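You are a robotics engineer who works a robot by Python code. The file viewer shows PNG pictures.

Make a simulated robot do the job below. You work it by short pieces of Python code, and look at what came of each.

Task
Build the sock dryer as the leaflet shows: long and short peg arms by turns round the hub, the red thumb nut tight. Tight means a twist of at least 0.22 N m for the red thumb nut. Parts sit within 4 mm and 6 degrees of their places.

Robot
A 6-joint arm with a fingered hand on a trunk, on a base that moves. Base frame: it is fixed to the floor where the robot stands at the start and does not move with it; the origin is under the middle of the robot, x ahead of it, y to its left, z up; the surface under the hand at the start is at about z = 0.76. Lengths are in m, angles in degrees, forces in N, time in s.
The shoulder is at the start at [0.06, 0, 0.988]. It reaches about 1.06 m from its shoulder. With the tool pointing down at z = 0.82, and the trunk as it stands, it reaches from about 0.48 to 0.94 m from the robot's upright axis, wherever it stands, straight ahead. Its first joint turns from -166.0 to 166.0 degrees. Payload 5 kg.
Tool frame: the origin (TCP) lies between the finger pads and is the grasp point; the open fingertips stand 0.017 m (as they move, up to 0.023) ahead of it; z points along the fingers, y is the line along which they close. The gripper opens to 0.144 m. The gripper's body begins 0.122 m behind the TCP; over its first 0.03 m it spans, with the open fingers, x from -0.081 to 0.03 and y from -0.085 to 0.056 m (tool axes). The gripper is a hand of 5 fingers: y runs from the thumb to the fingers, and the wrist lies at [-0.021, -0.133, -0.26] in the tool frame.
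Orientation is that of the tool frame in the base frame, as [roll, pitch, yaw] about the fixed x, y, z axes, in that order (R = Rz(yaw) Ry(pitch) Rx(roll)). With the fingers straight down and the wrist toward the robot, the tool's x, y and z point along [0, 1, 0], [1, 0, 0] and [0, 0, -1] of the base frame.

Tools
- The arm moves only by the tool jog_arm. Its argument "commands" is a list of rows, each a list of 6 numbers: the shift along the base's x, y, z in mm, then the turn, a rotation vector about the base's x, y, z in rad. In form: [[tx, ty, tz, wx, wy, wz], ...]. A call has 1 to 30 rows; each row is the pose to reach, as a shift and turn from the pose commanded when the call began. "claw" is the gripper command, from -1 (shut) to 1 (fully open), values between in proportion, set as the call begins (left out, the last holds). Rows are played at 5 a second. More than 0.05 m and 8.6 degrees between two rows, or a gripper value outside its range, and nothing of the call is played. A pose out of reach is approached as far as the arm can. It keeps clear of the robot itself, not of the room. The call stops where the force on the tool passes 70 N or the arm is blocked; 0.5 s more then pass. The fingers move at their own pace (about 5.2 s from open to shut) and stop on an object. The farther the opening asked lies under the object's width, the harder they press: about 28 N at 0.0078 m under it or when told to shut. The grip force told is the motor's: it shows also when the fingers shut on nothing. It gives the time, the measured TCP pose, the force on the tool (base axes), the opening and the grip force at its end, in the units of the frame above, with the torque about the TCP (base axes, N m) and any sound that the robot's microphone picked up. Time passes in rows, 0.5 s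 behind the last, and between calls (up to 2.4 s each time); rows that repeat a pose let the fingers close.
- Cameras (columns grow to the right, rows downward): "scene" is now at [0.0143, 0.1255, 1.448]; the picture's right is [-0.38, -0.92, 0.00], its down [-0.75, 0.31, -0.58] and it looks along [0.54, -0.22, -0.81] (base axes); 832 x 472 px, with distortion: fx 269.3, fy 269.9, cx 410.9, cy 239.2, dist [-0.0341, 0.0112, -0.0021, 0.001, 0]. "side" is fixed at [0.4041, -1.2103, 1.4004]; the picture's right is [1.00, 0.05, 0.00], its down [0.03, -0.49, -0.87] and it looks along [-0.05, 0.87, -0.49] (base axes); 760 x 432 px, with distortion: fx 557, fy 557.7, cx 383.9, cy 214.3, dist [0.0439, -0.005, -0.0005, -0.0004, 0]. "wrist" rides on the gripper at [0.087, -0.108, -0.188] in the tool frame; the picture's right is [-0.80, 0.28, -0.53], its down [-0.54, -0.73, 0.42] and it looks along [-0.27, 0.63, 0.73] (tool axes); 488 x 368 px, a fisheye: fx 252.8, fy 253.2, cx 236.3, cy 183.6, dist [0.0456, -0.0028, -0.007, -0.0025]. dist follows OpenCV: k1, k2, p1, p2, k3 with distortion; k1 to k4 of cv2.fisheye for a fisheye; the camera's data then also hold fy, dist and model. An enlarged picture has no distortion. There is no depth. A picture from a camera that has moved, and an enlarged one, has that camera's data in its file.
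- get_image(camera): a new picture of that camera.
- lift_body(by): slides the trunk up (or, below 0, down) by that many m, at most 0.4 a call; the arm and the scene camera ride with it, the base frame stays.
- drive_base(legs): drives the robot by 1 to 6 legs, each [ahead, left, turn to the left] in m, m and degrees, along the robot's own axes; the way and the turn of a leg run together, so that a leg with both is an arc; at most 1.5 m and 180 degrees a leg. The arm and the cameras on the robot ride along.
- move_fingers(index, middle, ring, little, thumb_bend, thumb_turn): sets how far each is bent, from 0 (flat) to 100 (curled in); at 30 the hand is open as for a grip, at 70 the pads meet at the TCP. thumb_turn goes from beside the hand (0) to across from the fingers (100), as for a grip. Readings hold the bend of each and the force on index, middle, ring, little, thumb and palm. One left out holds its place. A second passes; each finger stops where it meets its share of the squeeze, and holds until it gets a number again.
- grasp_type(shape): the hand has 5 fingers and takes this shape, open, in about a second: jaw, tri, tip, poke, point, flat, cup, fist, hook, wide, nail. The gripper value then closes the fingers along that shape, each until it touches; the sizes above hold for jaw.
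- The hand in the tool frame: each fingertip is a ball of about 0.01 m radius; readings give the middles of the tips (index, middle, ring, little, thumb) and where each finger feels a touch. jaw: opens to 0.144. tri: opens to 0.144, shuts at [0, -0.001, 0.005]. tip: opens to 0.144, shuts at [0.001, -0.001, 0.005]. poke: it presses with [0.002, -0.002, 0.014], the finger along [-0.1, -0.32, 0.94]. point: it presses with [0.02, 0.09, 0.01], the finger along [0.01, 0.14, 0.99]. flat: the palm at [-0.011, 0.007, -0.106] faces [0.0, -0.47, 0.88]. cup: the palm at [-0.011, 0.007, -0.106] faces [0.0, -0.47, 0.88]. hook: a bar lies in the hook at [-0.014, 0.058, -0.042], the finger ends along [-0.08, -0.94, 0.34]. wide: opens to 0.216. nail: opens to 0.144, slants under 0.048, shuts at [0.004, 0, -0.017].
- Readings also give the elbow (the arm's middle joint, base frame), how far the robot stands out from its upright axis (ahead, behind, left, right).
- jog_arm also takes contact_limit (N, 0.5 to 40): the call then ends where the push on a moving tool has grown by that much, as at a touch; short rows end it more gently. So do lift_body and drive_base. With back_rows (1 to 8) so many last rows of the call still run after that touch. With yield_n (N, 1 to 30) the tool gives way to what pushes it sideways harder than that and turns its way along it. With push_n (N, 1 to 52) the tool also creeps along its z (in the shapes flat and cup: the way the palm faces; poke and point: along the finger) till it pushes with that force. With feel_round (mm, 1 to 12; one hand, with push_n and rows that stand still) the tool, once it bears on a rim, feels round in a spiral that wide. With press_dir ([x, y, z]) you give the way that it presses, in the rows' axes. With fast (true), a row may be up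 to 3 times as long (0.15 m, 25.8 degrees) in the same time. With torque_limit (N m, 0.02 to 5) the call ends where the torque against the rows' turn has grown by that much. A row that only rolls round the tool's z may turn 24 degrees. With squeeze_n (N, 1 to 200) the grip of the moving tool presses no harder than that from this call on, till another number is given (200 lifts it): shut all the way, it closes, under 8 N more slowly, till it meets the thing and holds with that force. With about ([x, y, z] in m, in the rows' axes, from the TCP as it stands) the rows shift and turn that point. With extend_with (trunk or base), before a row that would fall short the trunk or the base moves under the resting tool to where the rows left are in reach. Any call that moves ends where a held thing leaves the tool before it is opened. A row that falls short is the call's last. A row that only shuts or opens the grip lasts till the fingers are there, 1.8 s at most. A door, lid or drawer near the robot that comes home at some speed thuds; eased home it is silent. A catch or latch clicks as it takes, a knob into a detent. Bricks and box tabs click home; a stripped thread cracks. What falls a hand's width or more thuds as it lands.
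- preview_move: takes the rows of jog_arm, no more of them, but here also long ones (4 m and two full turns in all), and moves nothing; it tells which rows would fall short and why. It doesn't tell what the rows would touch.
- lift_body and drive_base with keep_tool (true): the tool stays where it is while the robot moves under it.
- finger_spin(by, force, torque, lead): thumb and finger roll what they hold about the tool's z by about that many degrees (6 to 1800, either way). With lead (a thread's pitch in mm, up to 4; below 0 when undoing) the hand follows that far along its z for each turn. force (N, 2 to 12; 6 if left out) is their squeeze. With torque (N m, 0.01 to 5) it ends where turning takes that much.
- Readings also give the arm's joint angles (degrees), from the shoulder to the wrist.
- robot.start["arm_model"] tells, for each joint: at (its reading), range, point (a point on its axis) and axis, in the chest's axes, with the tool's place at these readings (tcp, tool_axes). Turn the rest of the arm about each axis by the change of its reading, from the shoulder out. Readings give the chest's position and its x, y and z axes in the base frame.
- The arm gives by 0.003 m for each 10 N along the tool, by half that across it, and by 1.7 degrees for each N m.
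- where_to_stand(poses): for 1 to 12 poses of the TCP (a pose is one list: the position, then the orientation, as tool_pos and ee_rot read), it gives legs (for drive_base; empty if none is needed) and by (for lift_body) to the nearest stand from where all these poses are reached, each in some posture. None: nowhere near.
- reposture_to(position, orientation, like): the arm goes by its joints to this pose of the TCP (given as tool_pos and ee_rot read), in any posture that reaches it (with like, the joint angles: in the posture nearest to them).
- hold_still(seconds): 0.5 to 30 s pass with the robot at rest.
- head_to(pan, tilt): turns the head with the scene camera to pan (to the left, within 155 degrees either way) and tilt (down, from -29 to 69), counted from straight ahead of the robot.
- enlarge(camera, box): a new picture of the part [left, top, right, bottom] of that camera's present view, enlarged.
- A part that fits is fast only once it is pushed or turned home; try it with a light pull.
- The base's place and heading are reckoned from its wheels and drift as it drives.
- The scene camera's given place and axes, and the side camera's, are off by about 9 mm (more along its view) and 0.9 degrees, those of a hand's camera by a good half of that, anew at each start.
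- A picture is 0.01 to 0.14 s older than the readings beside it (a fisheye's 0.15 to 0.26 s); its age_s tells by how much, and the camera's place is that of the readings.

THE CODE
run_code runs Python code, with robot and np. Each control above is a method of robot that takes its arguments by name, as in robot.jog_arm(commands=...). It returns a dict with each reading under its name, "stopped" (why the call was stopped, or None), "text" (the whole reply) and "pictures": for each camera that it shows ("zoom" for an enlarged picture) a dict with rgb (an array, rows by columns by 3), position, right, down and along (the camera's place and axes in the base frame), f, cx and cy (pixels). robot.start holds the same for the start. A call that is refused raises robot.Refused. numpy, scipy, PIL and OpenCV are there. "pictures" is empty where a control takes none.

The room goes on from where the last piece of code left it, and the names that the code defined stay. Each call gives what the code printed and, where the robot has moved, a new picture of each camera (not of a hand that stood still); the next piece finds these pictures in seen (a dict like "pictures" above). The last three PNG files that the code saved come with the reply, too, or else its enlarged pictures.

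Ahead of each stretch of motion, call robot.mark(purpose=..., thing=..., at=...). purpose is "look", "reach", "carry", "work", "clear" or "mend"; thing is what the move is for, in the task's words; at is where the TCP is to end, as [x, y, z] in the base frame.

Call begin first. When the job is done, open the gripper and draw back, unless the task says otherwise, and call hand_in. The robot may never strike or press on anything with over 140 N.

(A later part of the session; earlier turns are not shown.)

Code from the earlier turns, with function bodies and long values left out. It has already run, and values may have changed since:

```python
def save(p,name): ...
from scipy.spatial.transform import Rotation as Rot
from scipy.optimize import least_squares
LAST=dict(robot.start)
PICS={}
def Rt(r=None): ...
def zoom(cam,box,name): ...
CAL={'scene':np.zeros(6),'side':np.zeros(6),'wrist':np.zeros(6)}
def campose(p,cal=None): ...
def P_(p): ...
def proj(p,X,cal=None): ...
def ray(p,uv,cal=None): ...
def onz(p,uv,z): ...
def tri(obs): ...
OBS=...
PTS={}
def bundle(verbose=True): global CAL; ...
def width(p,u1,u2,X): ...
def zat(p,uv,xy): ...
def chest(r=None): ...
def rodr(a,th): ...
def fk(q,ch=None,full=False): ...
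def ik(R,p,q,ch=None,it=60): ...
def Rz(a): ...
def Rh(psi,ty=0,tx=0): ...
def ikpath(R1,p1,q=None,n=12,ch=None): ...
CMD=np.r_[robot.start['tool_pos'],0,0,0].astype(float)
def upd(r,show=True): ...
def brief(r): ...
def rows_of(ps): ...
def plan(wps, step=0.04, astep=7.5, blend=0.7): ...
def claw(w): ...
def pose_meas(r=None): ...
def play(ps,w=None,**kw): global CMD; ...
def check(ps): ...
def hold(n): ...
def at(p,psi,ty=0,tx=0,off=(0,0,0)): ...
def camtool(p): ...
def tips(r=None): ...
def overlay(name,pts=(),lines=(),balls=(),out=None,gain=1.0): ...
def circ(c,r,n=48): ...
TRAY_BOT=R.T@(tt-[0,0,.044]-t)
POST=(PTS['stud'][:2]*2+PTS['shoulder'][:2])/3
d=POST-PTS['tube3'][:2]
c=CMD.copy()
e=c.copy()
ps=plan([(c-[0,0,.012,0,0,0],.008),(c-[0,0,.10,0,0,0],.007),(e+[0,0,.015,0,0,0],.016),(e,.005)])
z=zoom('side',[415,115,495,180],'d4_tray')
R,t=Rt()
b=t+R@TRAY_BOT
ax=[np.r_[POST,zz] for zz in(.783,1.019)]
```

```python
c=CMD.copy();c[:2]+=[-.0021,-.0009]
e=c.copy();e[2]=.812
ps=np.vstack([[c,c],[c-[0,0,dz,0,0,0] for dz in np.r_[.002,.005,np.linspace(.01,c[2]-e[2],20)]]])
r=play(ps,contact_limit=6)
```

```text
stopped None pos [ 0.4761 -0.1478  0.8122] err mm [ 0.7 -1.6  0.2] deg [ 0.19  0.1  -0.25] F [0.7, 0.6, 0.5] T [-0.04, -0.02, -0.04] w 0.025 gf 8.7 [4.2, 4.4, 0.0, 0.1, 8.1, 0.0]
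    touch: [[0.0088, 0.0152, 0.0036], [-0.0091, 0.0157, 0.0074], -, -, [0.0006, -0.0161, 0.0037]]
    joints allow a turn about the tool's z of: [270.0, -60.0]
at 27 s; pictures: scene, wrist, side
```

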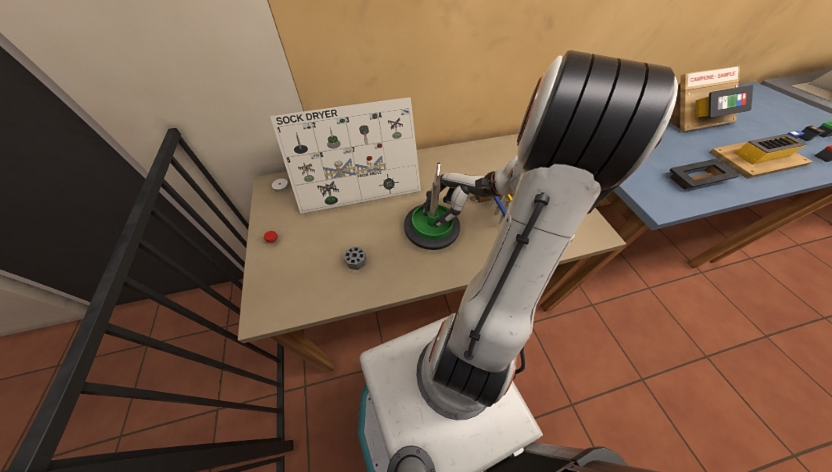

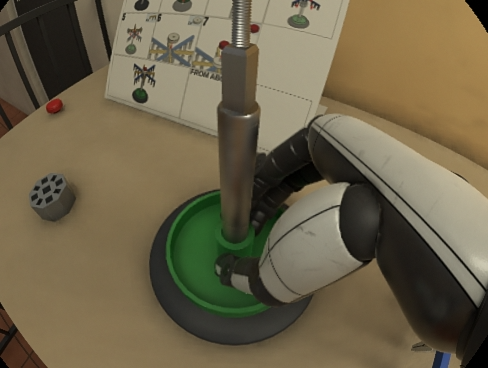

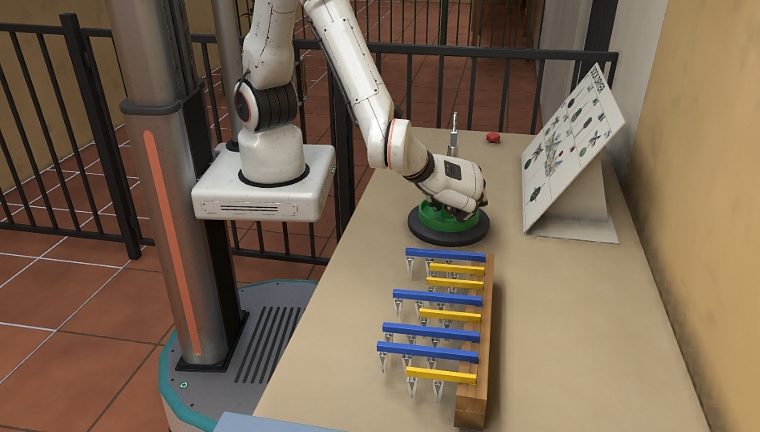

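```python
c=CMD.copy()
r=play([c-[0,0,dz,0,0,0] for dz in np.arange(1,8)*.001],contact_limit=3)
z=zoom('side',[400,180,500,250],'d5_tray')
z=zoom('wrist',[190,20,290,130],'w5_post');print(camtool(z))
z=zoom('scene',[395,155,470,255],'s5_post')
```

```text
stopped stopped in row 5: the force on the tool changed by as much as was asked; the commanded pose now lies on the row's line, as far along as the tool got pos [ 0.4765 -0.1475  0.8094] err mm [ 1.1 -1.3  4.4] deg [ 0.11 -0.08 -0.25] F [1.6, -0.9, 0.2] T [-0.07, -0.03, -0.02] w 0.0251 gf 9.8 [5.2, 6.2, 0.0, 0.0, 8.2, 0.1]
    touch: [[0.009, 0.0159, 0.0044], [-0.0107, 0.0159, 0.0075], -, -, [-0.0001, -0.0154, 0.0047]]
    joints allow a turn about the tool's z of: [270.0, -60.0]
    stopped in row 5: the force on the tool changed by as much as was asked; the commanded pose now lies on the row's line, as far along as the tool got
(array([ 0.0877, -0.1087, -0.1876]), array([-35.0793,  45.7446, 142.2384]))
at 29 s; pictures: scene, wrist, side, d5_tray.png, w5_post.png, s5_post.png
```

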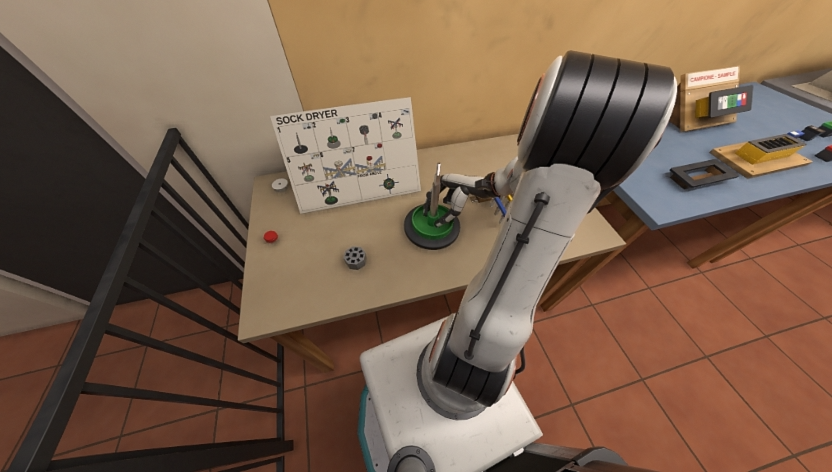

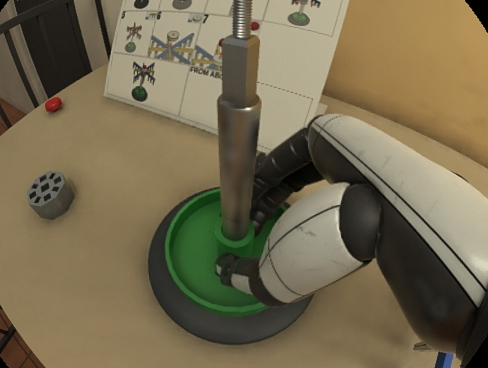

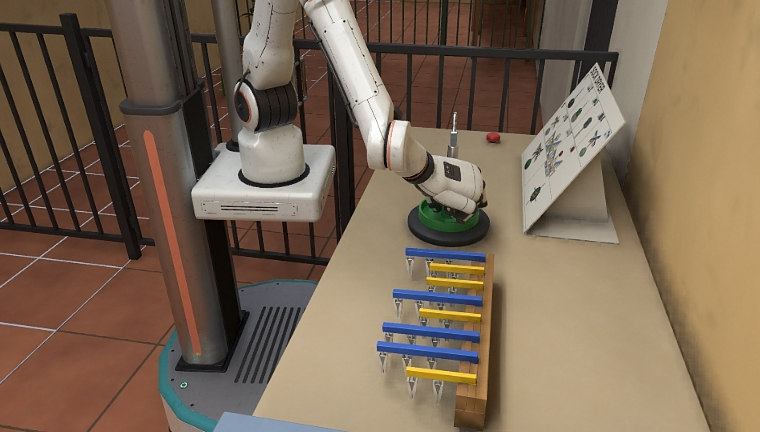

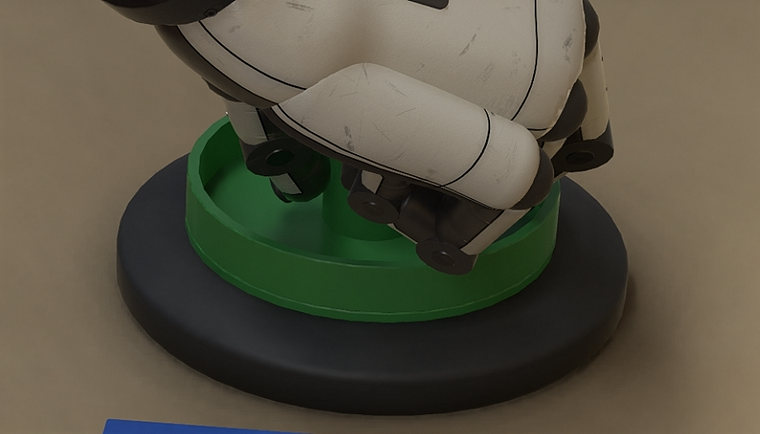

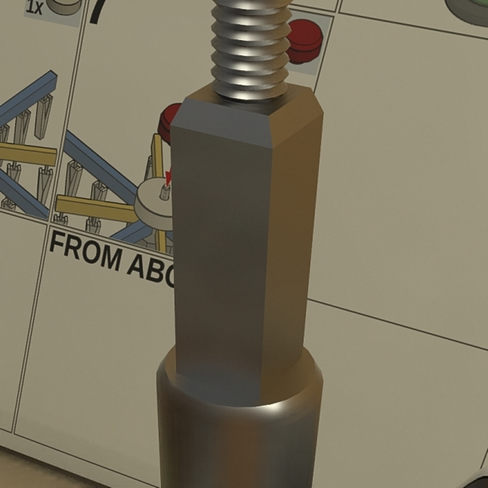

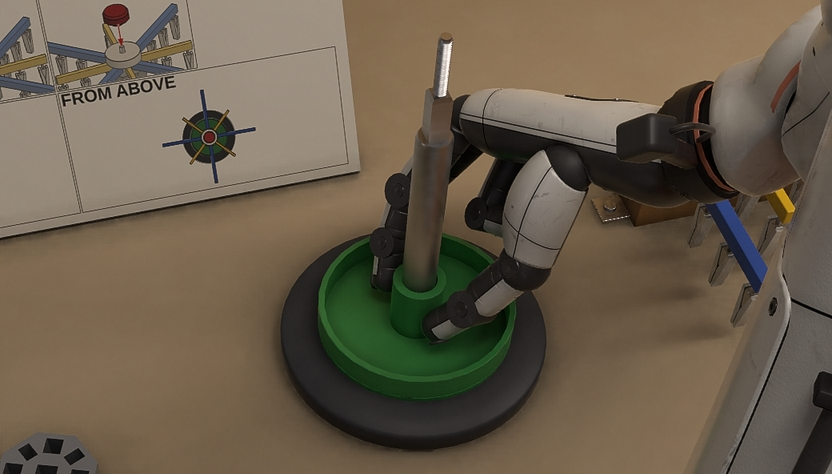

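```python
c=CMD.copy()
robot.mark(purpose='clear',thing='green tray',at=list(c[:3]+[0,-.05,.12]))
r=play([c,c],w=.05)
HUB=PTS['hubc'].copy()
g=at([HUB[0],HUB[1],.782],61.2,0,0,(0,0,.005))
ps=plan([(c+[0,-.004,.03,0,0,0],.012),c+[0,-.055,.12,0,0,0],[c[0],c[1]-.06,1.075,15,14,0],[.46,-.03,1.085,40,0,0],g+[0,0,.15,0,0,0],(g+[0,0,.045,0,0,0],.025)],step=.04)
check(ps)
robot.mark(purpose='reach',thing='hub',at=list(g[:3]))
r=play(ps[:6])
r=play(ps[6:],w=.08)
z=zoom('wrist',[150,190,290,330],'w6_hub');print(camtool(z))
z=zoom('scene',[320,225,400,280],'s6_hub')
z=zoom('side',[400,130,470,185],'d6_hub')
T=tips()
for n in('w6_hub','s6_hub','d6_hub'):overlay(n,[HUB],[],[(T[i],.01) for i in(0,1,4)],gain=1.4)
```

```text
stopped None pos [ 0.4748 -0.1462  0.8107] err mm [-1.7  1.3  1.3] deg [ 0.14 -0.41 -0.27] F [-4.0, 1.1, 4.7] T [-0.03, -0.26, -0.04] w 0.0515 gf 0.1 [0.0, 5.5, 0.0, 0.1, 0.1, 0.1]
    mean force: [-1.95, -0.18, 2.36]
    touch: [-, [-0.017, 0.062, -0.0025], -, -, -]
    joints allow a turn about the tool's z of: [270.0, -60.0]
25 rows ok True max dq [5. 4. 0. 4. 4. 5. 3.] end [   1.   -3.    0.  136.   41.   49. -115.]
stopped None pos [ 0.4761 -0.1955  0.9268] err mm [-0.4  0.5  0.9] deg [-0.17  0.07 -0.32] F [-0.2, -0.5, 0.3] T [0.01, 0.01, 0.0] w 0.0507 gf 0.2 [0.0, 0.0, 0.0, 0.0, 0.1, 0.1]
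    joints allow a turn about the tool's z of: [180.0, -60.0]
stopped None pos [0.4487 0.1181 0.8308] err mm [-0.6  1.6 -1.2] deg [-0.04  0.14  0.  ] F [-0.3, -0.1, 0.9] T [-0.04, -0.04, 0.03] w 0.0783 gf 0.1 [0.1, 0.0, 0.1, 0.0, 0.0, 0.0]
    joints allow a turn about the tool's z of: [30.0, -70.0]
(array([ 0.0892, -0.1081, -0.1874]), array([-34.9054,  45.8526, 142.2744]))
at 37 s; pictures: scene, wrist, side, w6_hub.png, s6_hub.png, d6_hub.png
```

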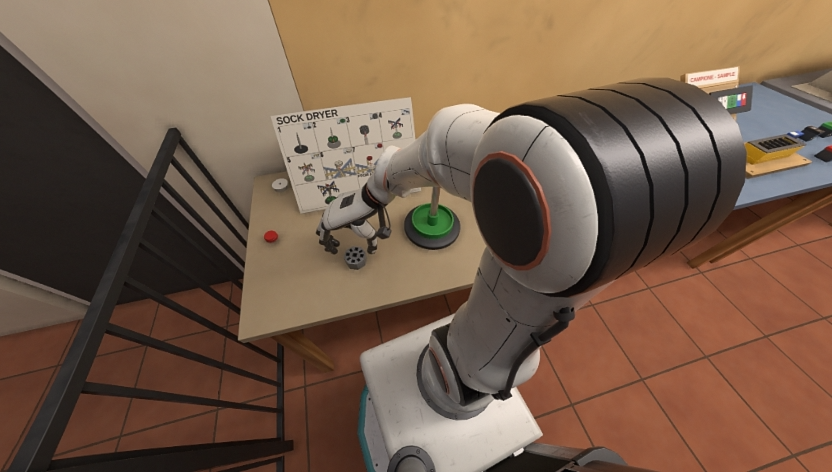

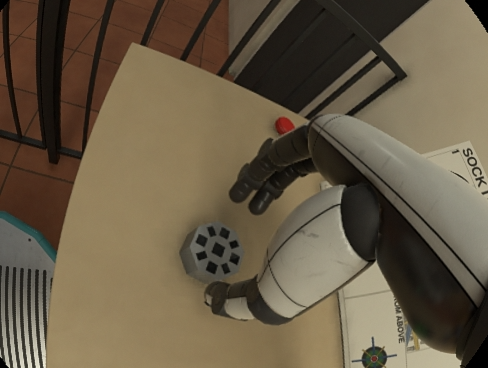

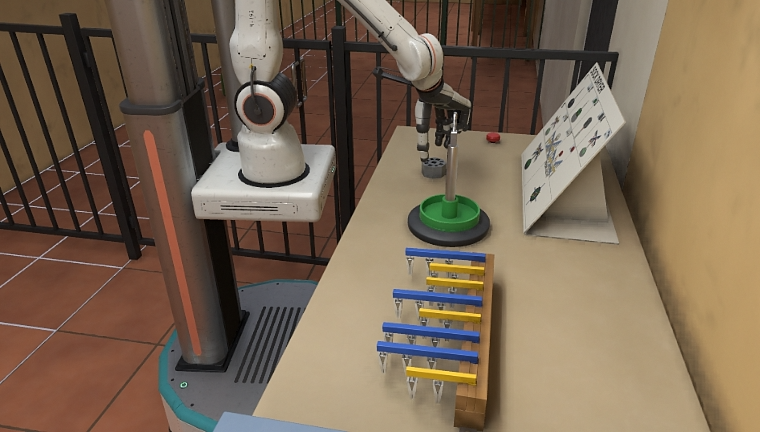

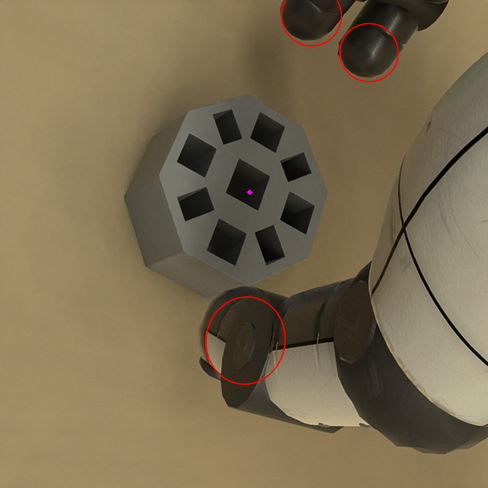

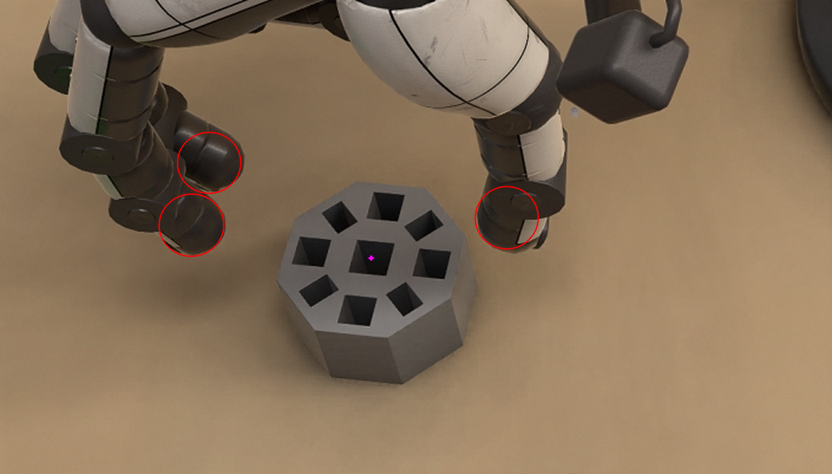

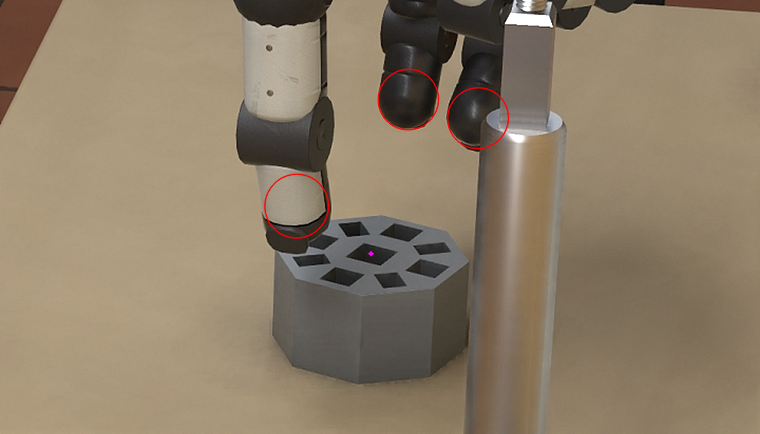

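```python
MT=np.array([.0874,-.1082,-.1876]);MR=Rot.from_rotvec([-35.09,45.86,142.22],degrees=True).as_matrix()
def orth(p):
    R=np.array([p['right'],p['down'],p['along']],float).T;U,_,V=np.linalg.svd(R);return U@V
TOOL0={};NUI={}
def key(p): return p['state']['t']
def tool0(p):
    k=key(p)
    if k not in TOOL0 or not TOOL0[k][2]:
        R,t=Rt(p['state']);w=[q for q in PICS.values() if q['cam']=='wrist' and key(q)==k]
        if w:
            R2=orth(w[0])@MR.T;t2=w[0]['position']-R2@MT
            R=Rot.from_matrix([R,R2]).mean().as_matrix();t=(t+t2)/2
        TOOL0[k]=(R,t,bool(w))
    return TOOL0[k][:2]
def toolpose(p,cal=None):
    p=P_(p);R,t=tool0(p);n=(cal or CAL).get(key(p))
    if n is None:return R,t
    return Rot.from_rotvec(n[3:6]).as_matrix()@R,t+n[:3]
def campose(p,cal=None):
    cal=cal or CAL;c=cal[p['cam']]
    if p['cam']=='wrist':
        R,t=toolpose(p,cal);t=t+R@MT;R=R@MR
    else:
        if '_R' not in p:p['_R']=orth(p)
        R=p['_R'];t=np.array(p['position'])
        if p['cam']=='scene' and key(p) in cal:t=t+cal[key(p)][6:9]
    return R@Rot.from_rotvec(c[3:]).as_matrix(),t+R@c[:3]
TIPOBS=[('w1_tray',(246,86),0),('w1_tray',(321,137),1),('s1_tray',(271,214),0),('s1_tray',(341,181),1),('s1_tray',(531,292),4),('d1_tray',(365,128),0),('d1_tray',(408,188),1),
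('w6_hub',(310,11),0),('w6_hub',(368,48),1),('s6_hub',(192,224),0),('s6_hub',(213,162),1),('s6_hub',(508,220),4),('d6_hub',(407,97),0),('d6_hub',(477,116),1)]
OBS['hubc']+=[('w6_hub',(248,185)),('s6_hub',(371,258)),('d6_hub',(371,254))]
OBS['stud']+=[('w4_tray',(252,133)),('s4_tray',(427,60)),('d2_tray',(513,25)),('s5_post',(446,38))]
OBS['shoulder']+=[('d6_hub',(525,121)),('d2_tray',(495,308)),('w5_post',(241,369))]
OBS['tube4']=[('w4_tray',(249,224)),('s4_tray',(414.5,118))]
def extra(P):
    out=list((P['stud'][:2]-P['shoulder'][:2])/.0002)
    zs=np.array([P[n][2] for n in('b1i','y2i','y3i','b4i','b6i','b7i','y8i')]);out+=list((zs-zs.mean())/.0004)
    out.append((P['lBL'][2]-P['lBR'][2])/.0015);out.append((P['tube'][2]-P['tube2'][2])/.0003)
    out.append((P['hubc'][2]-P['cap'][2]-.016)/.002)
    return out
def bundle(verbose=True):
    global CAL
    names=list(OBS);used=sorted({p for n in names for p,_ in OBS[n]}|{o[0] for o in TIPOBS});keys=sorted({key(PICS[p]) for p in used})
    x0=np.concatenate([CAL['scene'],CAL['side'],CAL['wrist']]+[CAL.get(k,np.zeros(9)) for k in keys]+[tri(OBS[n]) for n in names]);o=18+9*len(keys)
    def unpack(x):
        cal={'scene':x[:6],'side':x[6:12],'wrist':x[12:18]}
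        for i,k in enumerate(keys):cal[k]=x[18+9*i:27+9*i]
        return cal,{n:x[o+3*i:o+3*i+3] for i,n in enumerate(names)}
    def res(x,rep=False):
        cal,P=unpack(x);out=[];cp={p:campose(PICS[p],cal) for p in used}
        def err(p,X,uv):
            R,t=cp[p];q=PICS[p];y=(X-t)@R;e=y[:2]/y[2]*q['f']+[q['cx']-uv[0],q['cy']-uv[1]];return e,y[2]/q['f']
        for c,s in(('scene',1),('side',1),('wrist',.55)):out+=list(cal[c]/(np.array([.005,.005,.008,.009,.009,.009])*s))
        for k in keys:out+=list(cal[k]/np.array([.0007]*3+[.0018]*3+[.0005]*3))
        for n in names:
            es=[]
            for p,uv in OBS[n]:
                e,m=err(p,P[n],uv);s0=.0005 if n[0] in'lby' else .0001;out+=list(e/np.hypot(1.,s0/m));es.append(np.round(e*m*1000,1))
            if rep:print(n,P[n],*es)
        for p,uv,i in TIPOBS:
            R,t=toolpose(p,cal);e,m=err(p,t+R@np.array(PICS[p]['state']['fingertips'][i]),uv);out+=list(e*m/.0005)
            if rep:print('tip',p,i,(e*m*1000).round(1))
        return np.array(out+extra(P))
    s=least_squares(res,x0,loss='soft_l1',f_scale=2,x_scale=.001,max_nfev=15)
    CAL,P=unpack(s.x);PTS.update(P)
    if verbose:
        res(s.x,True)
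        for k,v in CAL.items():print(k,(v*1000).round(1))
bundle()
```

```text
hubc [0.4489 0.1175 0.791 ] [0.  0.2] [-0.1 -0.2] [ 0.2 -0.2] [ 0.1 -0. ] [-0.   0.5] [-0.1  0.1] [ 0.  -0.2]
lTL [0.8406 0.2194 1.0247] [0.1 0.1] [-0.1 -0.2] [0.1 0.1]
lBL [0.6941 0.2402 0.7633] [0.2 0.1] [-0.4  1. ] [ 1.  -1.5]
lBR [ 0.6367 -0.175   0.764 ] [-0.2 -0.6] [-1.1  0.5] [0.5 0.2] [-0.3  0.1] [0.5 0.8]
stud [ 0.4774 -0.1438  1.0175] [0.3 0.1] [0.  0.2] [0.1 0. ] [-0.  0.] [ 0. -0.] [-0.   0.1] [ 0.1 -0.1] [ 0.  -0.2]
shoulder [ 0.4774 -0.1439  0.9484] [-0.2 -0.1] [-0.1  0.4] [-0.2  0.2] [-0.  -0.2] [ 0. -0.]
b1o [ 0.3891 -0.3481  0.828 ] [1.4 0.9] [ 0.3 -0.2] [ 0.1 -0.3] [-0.2 -0.1]
b1i [ 0.5316 -0.3671  0.8337] [-0.5  0.1] [0. 0.] [0.3 0.2]
y2o [ 0.4327 -0.3963  0.8298] [ 1.  -0.4] [-0.1  0. ] [-0.2 -0.2] [-0.4 -0.1]
y3o [ 0.4271 -0.4378  0.8299] [1.3 0.1] [ 0.1 -0.1] [-0.2 -0.1] [-0.2 -0.2]
y2i [ 0.5259 -0.4089  0.8336] [-0.6  0.2] [-0.1 -0. ] [ 0.4 -0.3] [0.2 0.3]
y3i [ 0.5201 -0.4504  0.8337] [-0.7 -0.2] [0.  0.1] [ 0.3 -0.2] [-0.1  0.6]
b4i [ 0.5145 -0.4913  0.8336] [-0. -0.] [ 0.2 -0.1]
b6i [ 0.5033 -0.5746  0.8336] [-0.  -0.1] [ 0.2 -0.1]
b7i [ 0.4976 -0.6162  0.8337] [0.1 0. ] [-0.3  0.3]
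y8i [ 0.4916 -0.6577  0.8336] [ 0.1 -0. ] [-0.1  0.3]
nut [0.6252 0.3382 0.7821] [-0.2 -1.5] [ 0.5 -0.3] [-0.2  0.2] [-0.1  0.1]
tube [0.4568 0.2997 0.8037] [ 0.5 -0.2] [0.1 0.1] [-0.4 -0.6] [ 0.3 -0.1] [-0.1  0.2]
cap [0.8551 0.2857 0.7743] [ 0. -0.] [-0.  0.]
tube3 [ 0.4755 -0.1418  1.0733] [0.1 0.3] [ 0.1 -0.1] [-0.1 -0.1]
tube2 [0.4572 0.2998 0.8036] [-0.  0.] [ 0. -0.] [ 0. -0.]
tube4 [ 0.4797 -0.1431  0.993 ] [-0. -0.] [0. 0.]
tip w1_tray 0 [ 1.4 -0.5]
tip w1_tray 1 [0.7 0. ]
tip s1_tray 0 [-0.5 -0.1]
tip s1_tray 1 [-0.1  0.5]
tip s1_tray 4 [-0.3 -0. ]
tip d1_tray 0 [ 0.1 -0.3]
tip d1_tray 1 [-0.1 -0.4]
tip w6_hub 0 [-0.2  0.5]
tip w6_hub 1 [-0.5  0.5]
tip s6_hub 0 [0.5 0.2]
tip s6_hub 1 [-0.7  0.1]
tip s6_hub 4 [ 0.5 -0.8]
tip d6_hub 0 [-0.1  0.3]
tip d6_hub 1 [-0.2  0.3]
scene [-2.1  3.  -4.2 -5.5  6.5 -1.7]
side [-1.1  2.9  8.3 -6.6 -7.9 -3.6]
wrist [ 0.1 -2.6  5.6 -0.6 -5.8  6.7]
0.0 [-0.2 -0.3  0.1  0.4 -0.7  0.   0.1  0.1  0.2]
4.9 [-0.2  0.7 -0.6  0.4  0.2 -0.2  0.   0.   0. ]
9.3 [ 0.1 -0.2  0.2 -0.  -0.6 -0.6 -0.  -0.  -0. ]
15.1 [-0.2  0.  -0.5  0.3  1.3  1.1 -0.2  0.  -0.3]
19.4 [ 0.5  0.1  0.3  0.   0.1 -0.  -0.2  0.1 -0.3]
28.7 [ 0.2  0.   0.3  0.   0.1 -0.   0.1 -0.1  0.2]
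36.7 [-0.1 -0.3  0.3  0.2 -0.2 -0.8  0.2 -0.1  0.2]
at 37 s; pictures: none, as the robot has not moved
```

```python
POST=PTS['stud'][:2].copy();STUD=PTS['stud'].copy();HUB=PTS['hubc'].copy()
g=at([HUB[0],HUB[1],.779],61.2,0,0,(0,0,.005))
R,t=toolpose('w6_hub');print(t-CMD[:3])
g[:2]-=.5*(t-CMD[:3])[:2]
robot.mark(purpose='reach',thing='hub',at=list(g[:3]))
r=play(plan([(g,.014)]))
r=play(hold(5),w=0,squeeze_n=16)
print(r['fingertips'])
z=zoom('wrist',[180,185,290,295],'w7_hub')
z=zoom('scene',[328,238,382,278],'s7_hub')
```

```text
[-0.0017  0.0018 -0.0012]
stopped None pos [0.4495 0.1186 0.7834] err mm [-0.3  2.  -0.6] deg [-0.04  0.14  0.  ] F [0.0, 0.3, -0.4] T [-0.03, 0.04, 0.01] w 0.0783 gf 0.1 [0.0, 0.0, 0.1, 0.0, 0.0, 0.1]
    joints allow a turn about the tool's z of: [20.0, -70.0]
stopped None pos [0.4495 0.1182 0.7837] err mm [-0.3  1.6 -0.3] deg [-0.04  0.14  0.  ] F [-0.8, -0.4, 1.2] T [-0.01, 0.02, 0.0] w 0.0532 gf 15.7 [6.8, 8.0, 0.1, 0.1, 14.7, 0.0]
    mean force: [-0.03, 0.15, 0.26]
    touch: [[0.0101, 0.0279, 0.005], [-0.0118, 0.029, 0.0049], -, -, [-0.0003, -0.0309, 0.0044]]
    joints allow a turn about the tool's z of: [20.0, -70.0]
[[0.0112, 0.0368, 0.0051], [-0.0117, 0.035, 0.0056], [-0.0355, -0.0061, -0.0934], [-0.0534, -0.0075, -0.0997], [0.0003, -0.0393, 0.0043]]
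at 41 s; pictures: scene, wrist, side, w7_hub.png, s7_hub.png
```

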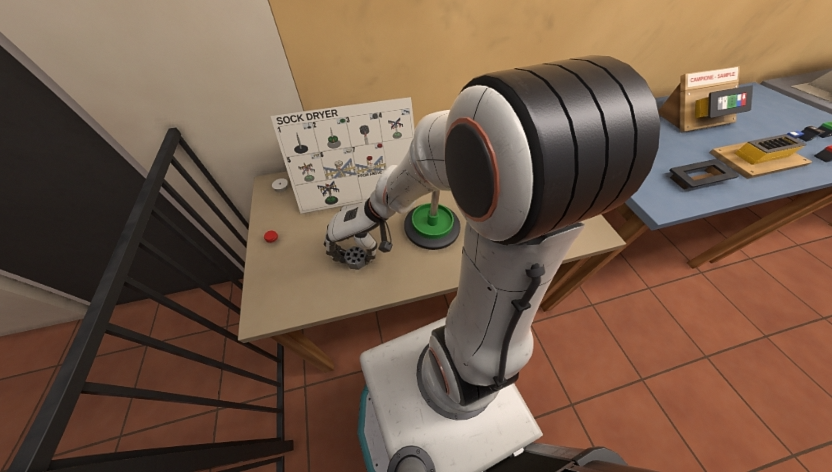

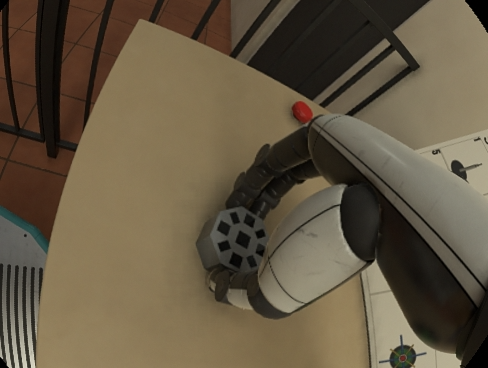

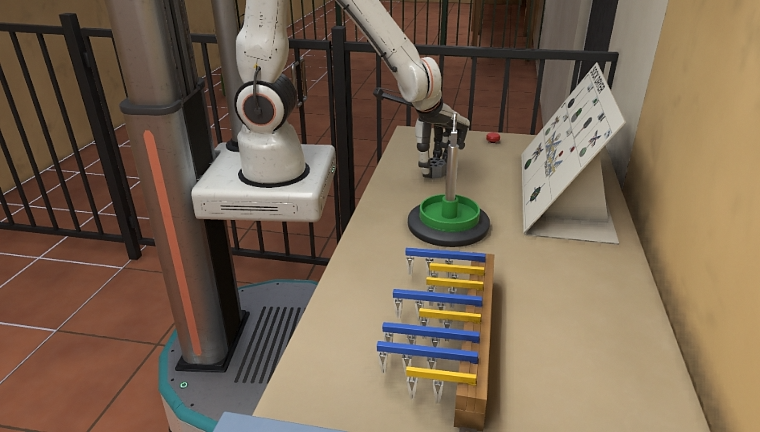

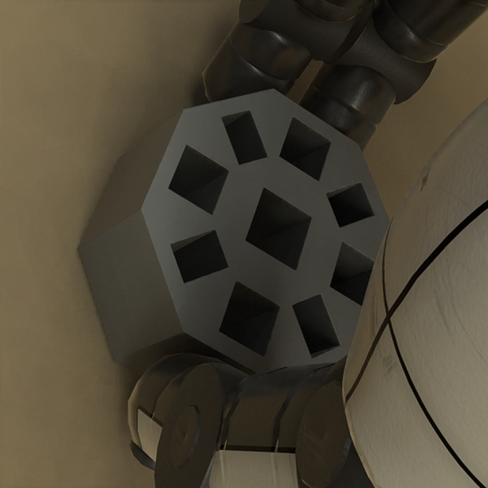

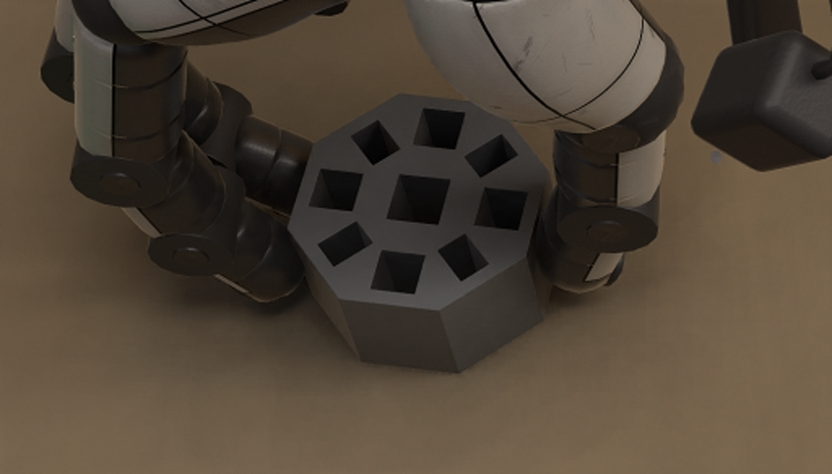

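```python
def sqfit(x):
    a,cx,cy,s,z1,z0=x;out=[]
    C=lambda k,z:np.r_[cx+s/2**.5*np.cos(np.radians(a+45+90*k)),cy+s/2**.5*np.sin(np.radians(a+45+90*k)),z]
    for k,z,uv in[(1,z1,(171,126)),(2,z1,(272,149)),(3,z1,(323,110)),(1,z0,(176,373)),(2,z0,(261,405)),(3,z0,(302,358))]:out+=list(proj('w5_post',C(k,z))-uv)
    for k,z,uv in[(0,z1,(241,170)),(1,z1,(209,233)),(2,z1,(264,274))]:out+=list(proj('w0_top',C(k,z))-uv)
    return out
s=least_squares(sqfit,[-8.6,*POST,.012,.976,.948],x_scale=[1,.001,.001,.001,.001,.001]);print(s.x,np.round(s.fun,1))
SQ=s.x[0]
# hub model (top face at z=0)
def rect(c,a,l,w):
    u=np.array([np.cos(np.radians(a)),np.sin(np.radians(a)),0]);v=np.array([-u[1],u[0],0]);return [c*u+i*l/2*u+j*w/2*v for i,j in((1,1),(-1,1),(-1,-1),(1,-1),(1,1))]
HUBL=[rect(0,0,.0128,.0128)]+[rect(.0205,45*k,.0108,.0108 if k%2==0 else .0078) for k in range(8)]
from scipy.ndimage import map_coordinates,gaussian_filter
def Tm(x): return Rot.from_euler('xyz',x[3:6],degrees=True).as_matrix(),np.array(x[:3])
def ap(x,P): R,t=Tm(x);return np.asarray(P)@R.T+t
def edgefit(x,views,segs,feat,sig=None,rng=(8,4,2.5),thr=.0,n=8,verbose=True,segfun=None):
    # segs: (a,b,inward point); finds edges where feat falls from inside to outside
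    x=np.array(x,float);x0=x.copy();sig=np.array(sig if sig is not None else [.01]*3+[10]*3,float)
    F={v:gaussian_filter(feat(PICS[v]['rgb'].astype(float)),.9) for v in views}
    for rg in rng:
        data=[]
        for v in views:
            Ms=[];Ns=[];Qs=[]
            for a,b,ins in (segfun(v,x) if segfun else segs):
                m=max(4,int(np.linalg.norm(b-a)/.002)) if segfun else n
                M=a+(b-a)*np.linspace(.12,.88,m)[:,None];uv=proj(v,ap(x,M));d=uv[-1]-uv[0]
                if np.linalg.norm(d)<4:continue
                nn=np.array([-d[1],d[0]])/np.linalg.norm(d)
                if np.dot(proj(v,ap(x,ins))-uv[0],nn)>0:nn=-nn
                ss=np.arange(-rg-1,rg+1.01,.25);G=uv[:,None,:]+ss[None,:,None]*nn
                val=map_coordinates(F[v],[G[...,1],G[...,0]],order=1,cval=np.nan);gr=-(val[:,8:]-val[:,:-8])/2
                for i in range(m):
                    if np.isnan(gr[i]).any():continue
                    j=gr[i].argmax()
                    if gr[i,j]>thr and 0<j<gr.shape[1]-1:Ms.append(M[i]);Ns.append(nn);Qs.append(G[i,j+4])
            if Ms:data.append((v,np.array(Ms),np.array(Ns),np.array(Qs)))
        def res(y):return np.concatenate([((proj(v,ap(y,M))-Q)*N).sum(1) for v,M,N,Q in data]+[np.repeat((y-x0)/sig,16)])
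        x=least_squares(res,x,loss='cauchy',f_scale=max(.7,rg/4),x_scale=[.001]*3+[1]*3).x
    if verbose:
        for v,M,N,Q in data:
            e=((proj(v,ap(x,M))-Q)*N).sum(1);print('  ',v,len(e),'med',np.median(np.abs(e)).round(2),'mean',np.median(e).round(2))
    return x
HUBS=[(L[i],L[i+1],np.mean(L[:4],0)) for L in HUBL for i in range(4)]
dark=lambda im:-np.log(im.mean(2)+8)
def hubfit(x,views,**k): return edgefit(x,views,HUBS,dark,thr=.06,**k)
c=tri([('w7_hub',(279,227)),('s7_hub',(418,199))])
xh=hubfit(np.r_[c,0,0,61.2],['w7_hub','s7_hub']);print(xh)
R,t=toolpose('w7_hub');HUB_T=R.T@(xh[:3]-t);dyaw=xh[5]-CMD[3];print(HUB_T,dyaw)
h=at([*POST,STUD[2]+.032+.006],SQ-dyaw,0,0,HUB_T);print(h)
robot.mark(purpose='carry',thing='hub',at=list(h[:3]))
c=CMD.copy()
ps=plan([(c+[0,0,.025,0,0,0],.014),c+[0,0,.14,-8,0,0],[.465,-.03,h[2]+.02,15,0,0],h+[0,.01,.02,0,0,0],(h,.012)],step=.038)
check(ps)
r=play(ps)
z=zoom('wrist',[180,185,290,295],'w8_hub')
z=zoom('scene',[412,135,468,195],'s8_hub')
z=zoom('side',[420,80,490,150],'d8_hub')
R,t=toolpose('w8_hub')
xh=hubfit(np.r_[t+R@HUB_T,0,0,SQ],['w8_hub','s8_hub']);print(xh,ap(xh,[0,0,-.032])[:2]-POST)
ax=[np.r_[POST,zz] for zz in(.783,1.0175)]
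for n in('w8_hub','s8_hub','d8_hub'):overlay(n,[ap(xh,[0,0,-.032])],[ap(xh,L) for L in HUBL]+[ax],gain=1.4)
```

```text
[-7.8535  0.4775 -0.1437  0.012   0.9774  0.9486] [-0.9 -1.5  1.1 -0.5  1.2  2.2  0.1  2.2 -1.7 -2.5 -0.1  0.3 -0.8 -0.   0.5  0.5  0.2 -0.5]
   w7_hub 255 med 0.67 mean 0.2
   s7_hub 288 med 0.27 mean 0.13
[ 0.4465  0.1162  0.7945 -0.2069  0.7538 59.9023]
[ 0.0005 -0.0032 -0.0111] -1.297729455564756
[ 0.4805 -0.1447  1.0444 -6.5558  0.      0.    ]
17 rows ok True max dq [3. 5. 0. 3. 6. 3. 8.] end [ 28. -21.   0. 120.   3.  55. -44.]
stopped None pos [ 0.4794 -0.1444  1.0456] err mm [-1.1  0.3  1.2] deg [0.11 0.09 0.06] F [0.2, 0.5, 0.2] T [0.0, 0.04, 0.0] w 0.0515 gf 16.1 [5.8, 7.6, 0.0, 0.0, 14.1, 0.0]
    touch: [[0.0096, 0.0294, 0.0061], [-0.012, 0.028, 0.0058], -, -, [-0.0011, -0.0304, 0.004]]
    joints allow a turn about the tool's z of: [160.0, -100.0]
   w8_hub 270 med 0.27 mean 0.22
   s8_hub 183 med 0.25 mean 0.01
[ 0.4777 -0.1451  1.0533 -0.3092  0.8464 -7.2422] [-0.0002 -0.0014]
at 45 s; pictures: scene, wrist, side, w8_hub.png, s8_hub.png, d8_hub.png
```

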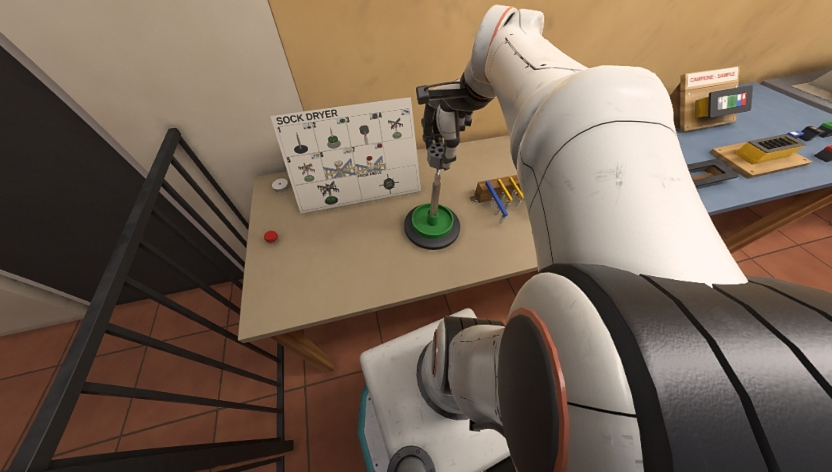

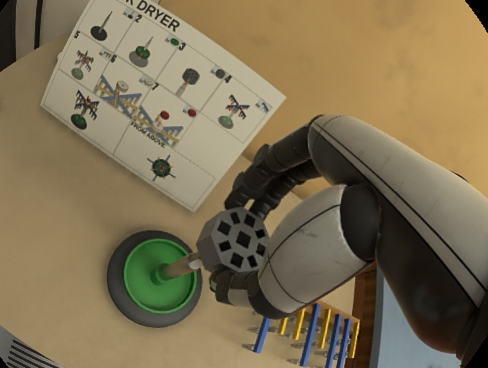

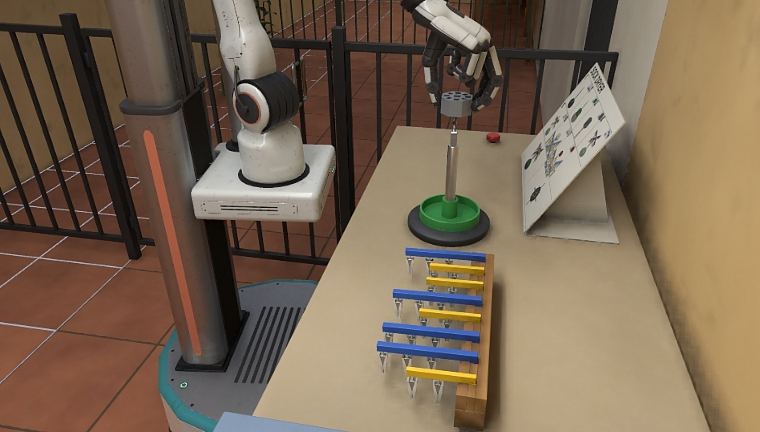

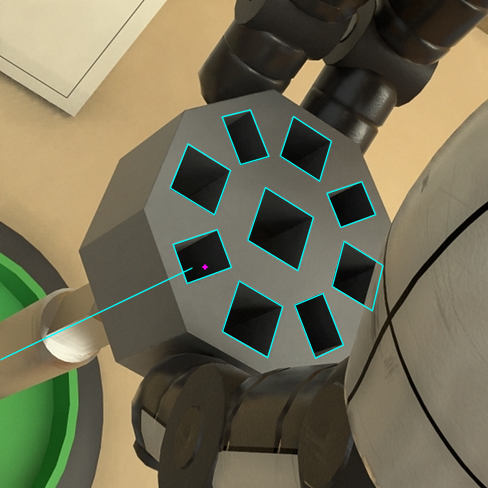

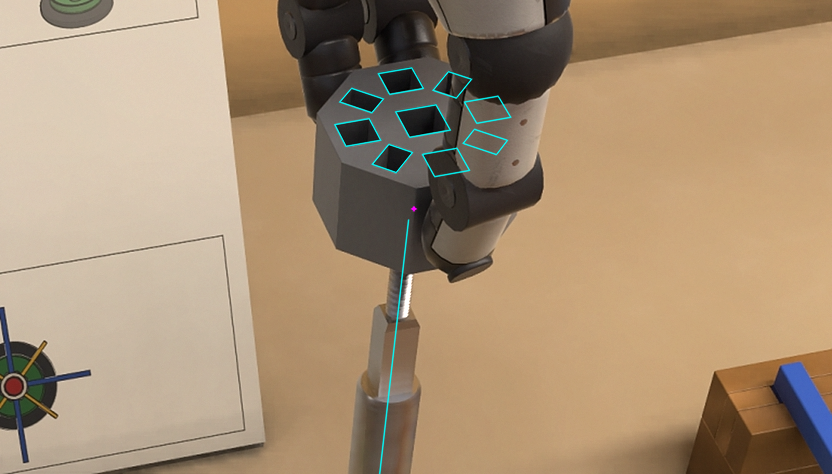

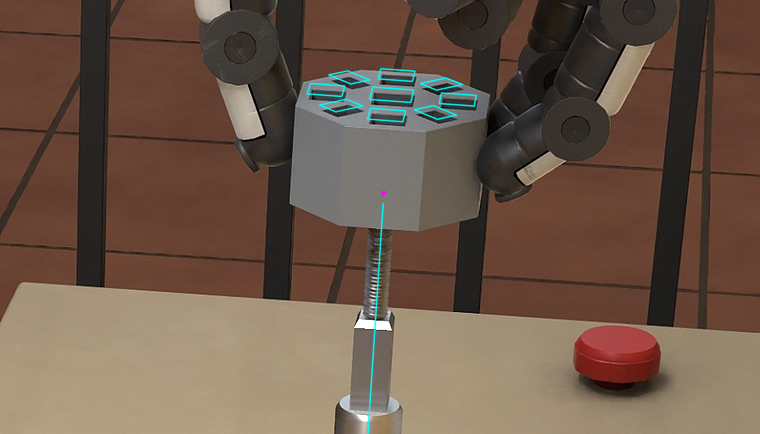

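```python
xh2=hubfit(xh,['d8_hub','s8_hub'],sig=[.01]*3+[.3]*3,rng=(6,3,2));print(xh2)
d=POST-ap(xh2,[0,0,-.032])[:2];print(d)
c=CMD.copy();c[:2]+=d;c[3]+=SQ-xh[5]
drop=xh2[2]-.032-.9485
robot.mark(purpose='carry',thing='hub',at=list(c[:3]-[0,0,drop]))
r=play([c-[0,0,dz,0,0,0] for dz in np.r_[0.0005,np.linspace(.003,drop-.003,20),drop-.001,drop+.001,drop+.003]],contact_limit=5)
z=zoom('wrist',[180,185,290,295],'w9_hub')
z=zoom('scene',[412,145,468,205],'s9_hub')
z=zoom('side',[420,100,490,170],'d9_hub')
print(drop,c[2]-LAST['tool_pos'][2])
```

```text
d8_hub 288 med 0.3 mean 0.12
   s8_hub 124 med 1.26 mean -0.23
[ 0.4784 -0.146   1.0519 -0.378   0.6042 -7.2425]
[-0.0006  0.0023]
stopped stopped in row 24: the force on the tool changed by as much as was asked; the commanded pose now lies on the row's line, as far along as the tool got pos [ 0.4794 -0.1413  0.9736] err mm [-0.4  1.1  3.6] deg [-0.01 -0.1   0.17] F [0.0, -1.1, 1.2] T [0.04, 0.01, -0.02] w 0.0521 gf 16.1 [7.2, 8.0, 0.1, 0.1, 14.9, 0.1]
    touch: [[0.0103, 0.0278, 0.0049], [-0.0125, 0.0279, 0.0061], -, -, [-0.0012, -0.031, 0.0044]]
    joints allow a turn about the tool's z of: [0.0, -100.0]
    stopped in row 24: the force on the tool changed by as much as was asked; the commanded pose now lies on the row's line, as far along as the tool got
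0.0714495559146543 0.07080027267345113
at 51 s; pictures: scene, wrist, side, w9_hub.png, s9_hub.png, d9_hub.png
```

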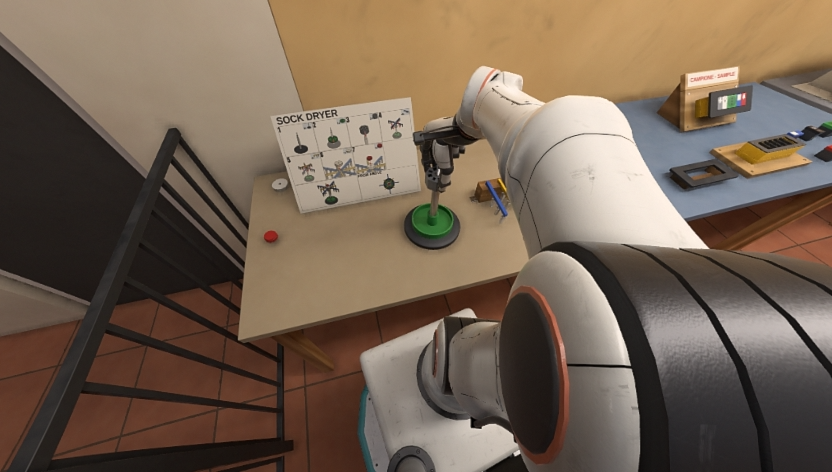

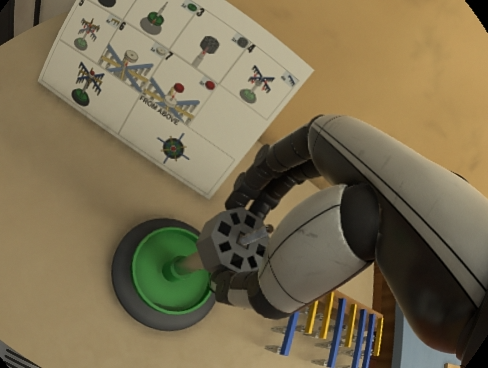

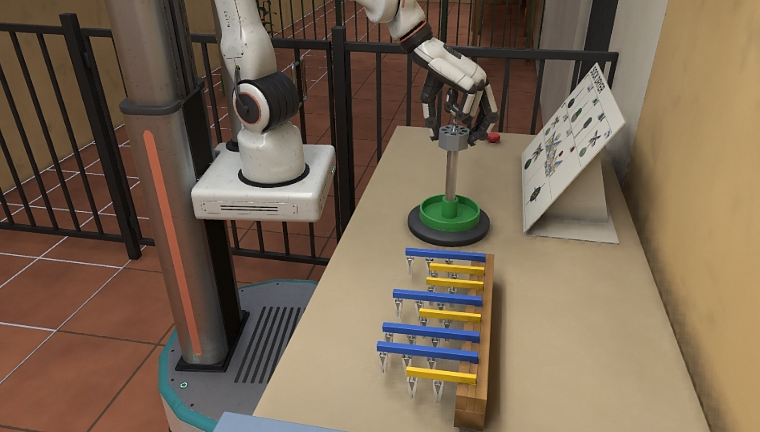

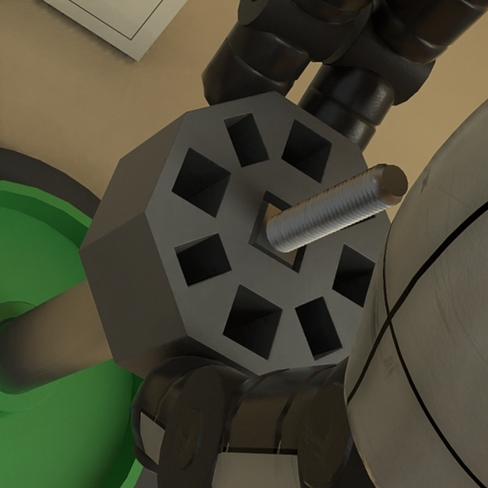

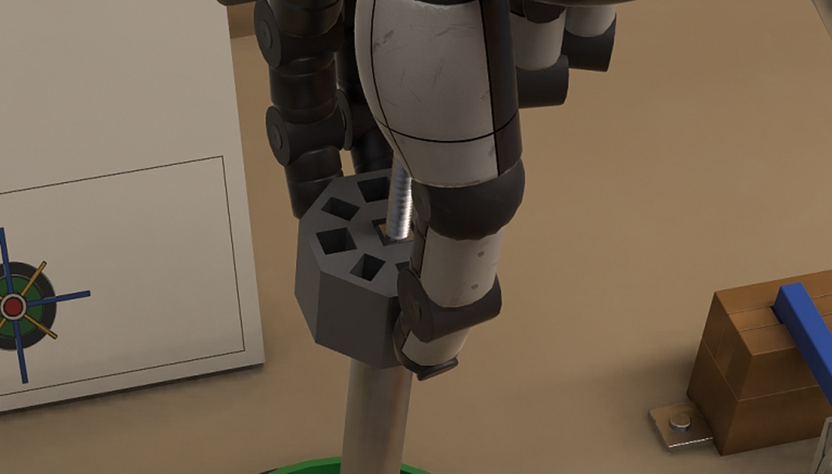

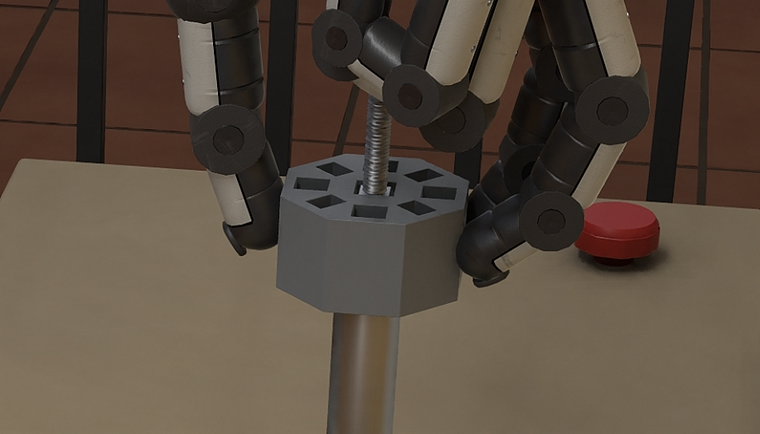

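```python
R,t=toolpose('w2_tray')
for nm,o in(('index DIP',[('w2_tray',(243,42)),('s2_tray',(232,202))]),('thumb IP',[('w2_tray',(211,352)),('s2_tray',(459,236))])):print(nm,R.T@(tri(o)-t))
print(PICS['w2_tray']['state']['fingertips'])
xh=hubfit(np.r_[POST,.9805,0,0,SQ],['d9_hub','s9_hub'],sig=[.002]*3+[.5]*3,rng=(5,3,2));print(xh)
xw=hubfit(np.r_[POST,.9805,0,0,SQ],['w9_hub'],sig=[.002]*3+[1]*3);print(xw)
# bar sizes from the side view
def onplane(p,uv,X,n):
    t,d=ray(p,uv);return t+d*np.dot(X-t,n)/np.dot(d,n)
u=PTS['y8i']-PTS['b1i'];u/=np.linalg.norm(u);print('rack dir',np.degrees(np.arctan2(u[1],u[0])))
z=zoom('side',[455,345,490,392],'d9_peg')
z=zoom('side',[372,335,412,385],'d9_end')
z=zoom('wrist',[270,285,390,368],'w9_rack')
```

```text
index DIP [ 0.0241  0.0349 -0.0119]
thumb IP [ 0.0119 -0.0397 -0.023 ]
[[0.0128, 0.0231, 0.0051], [-0.0126, 0.0244, 0.0053], [-0.0365, -0.0085, -0.0924], [-0.0524, -0.0079, -0.0994], [0.0002, -0.0247, 0.0039]]
   d9_hub 273 med 0.26 mean 0.07
   s9_hub 153 med 1.05 mean -0.28
[ 0.4774 -0.1435  0.9807  0.0785 -0.1322 -7.8839]
   w9_hub 243 med 0.22 mean -0.0
[ 0.4779 -0.1428  0.9805 -0.0907  0.0038 -7.7175]
rack dir -97.83314600004805
at 51 s; pictures: d9_peg.png, d9_end.png, w9_rack.png
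```

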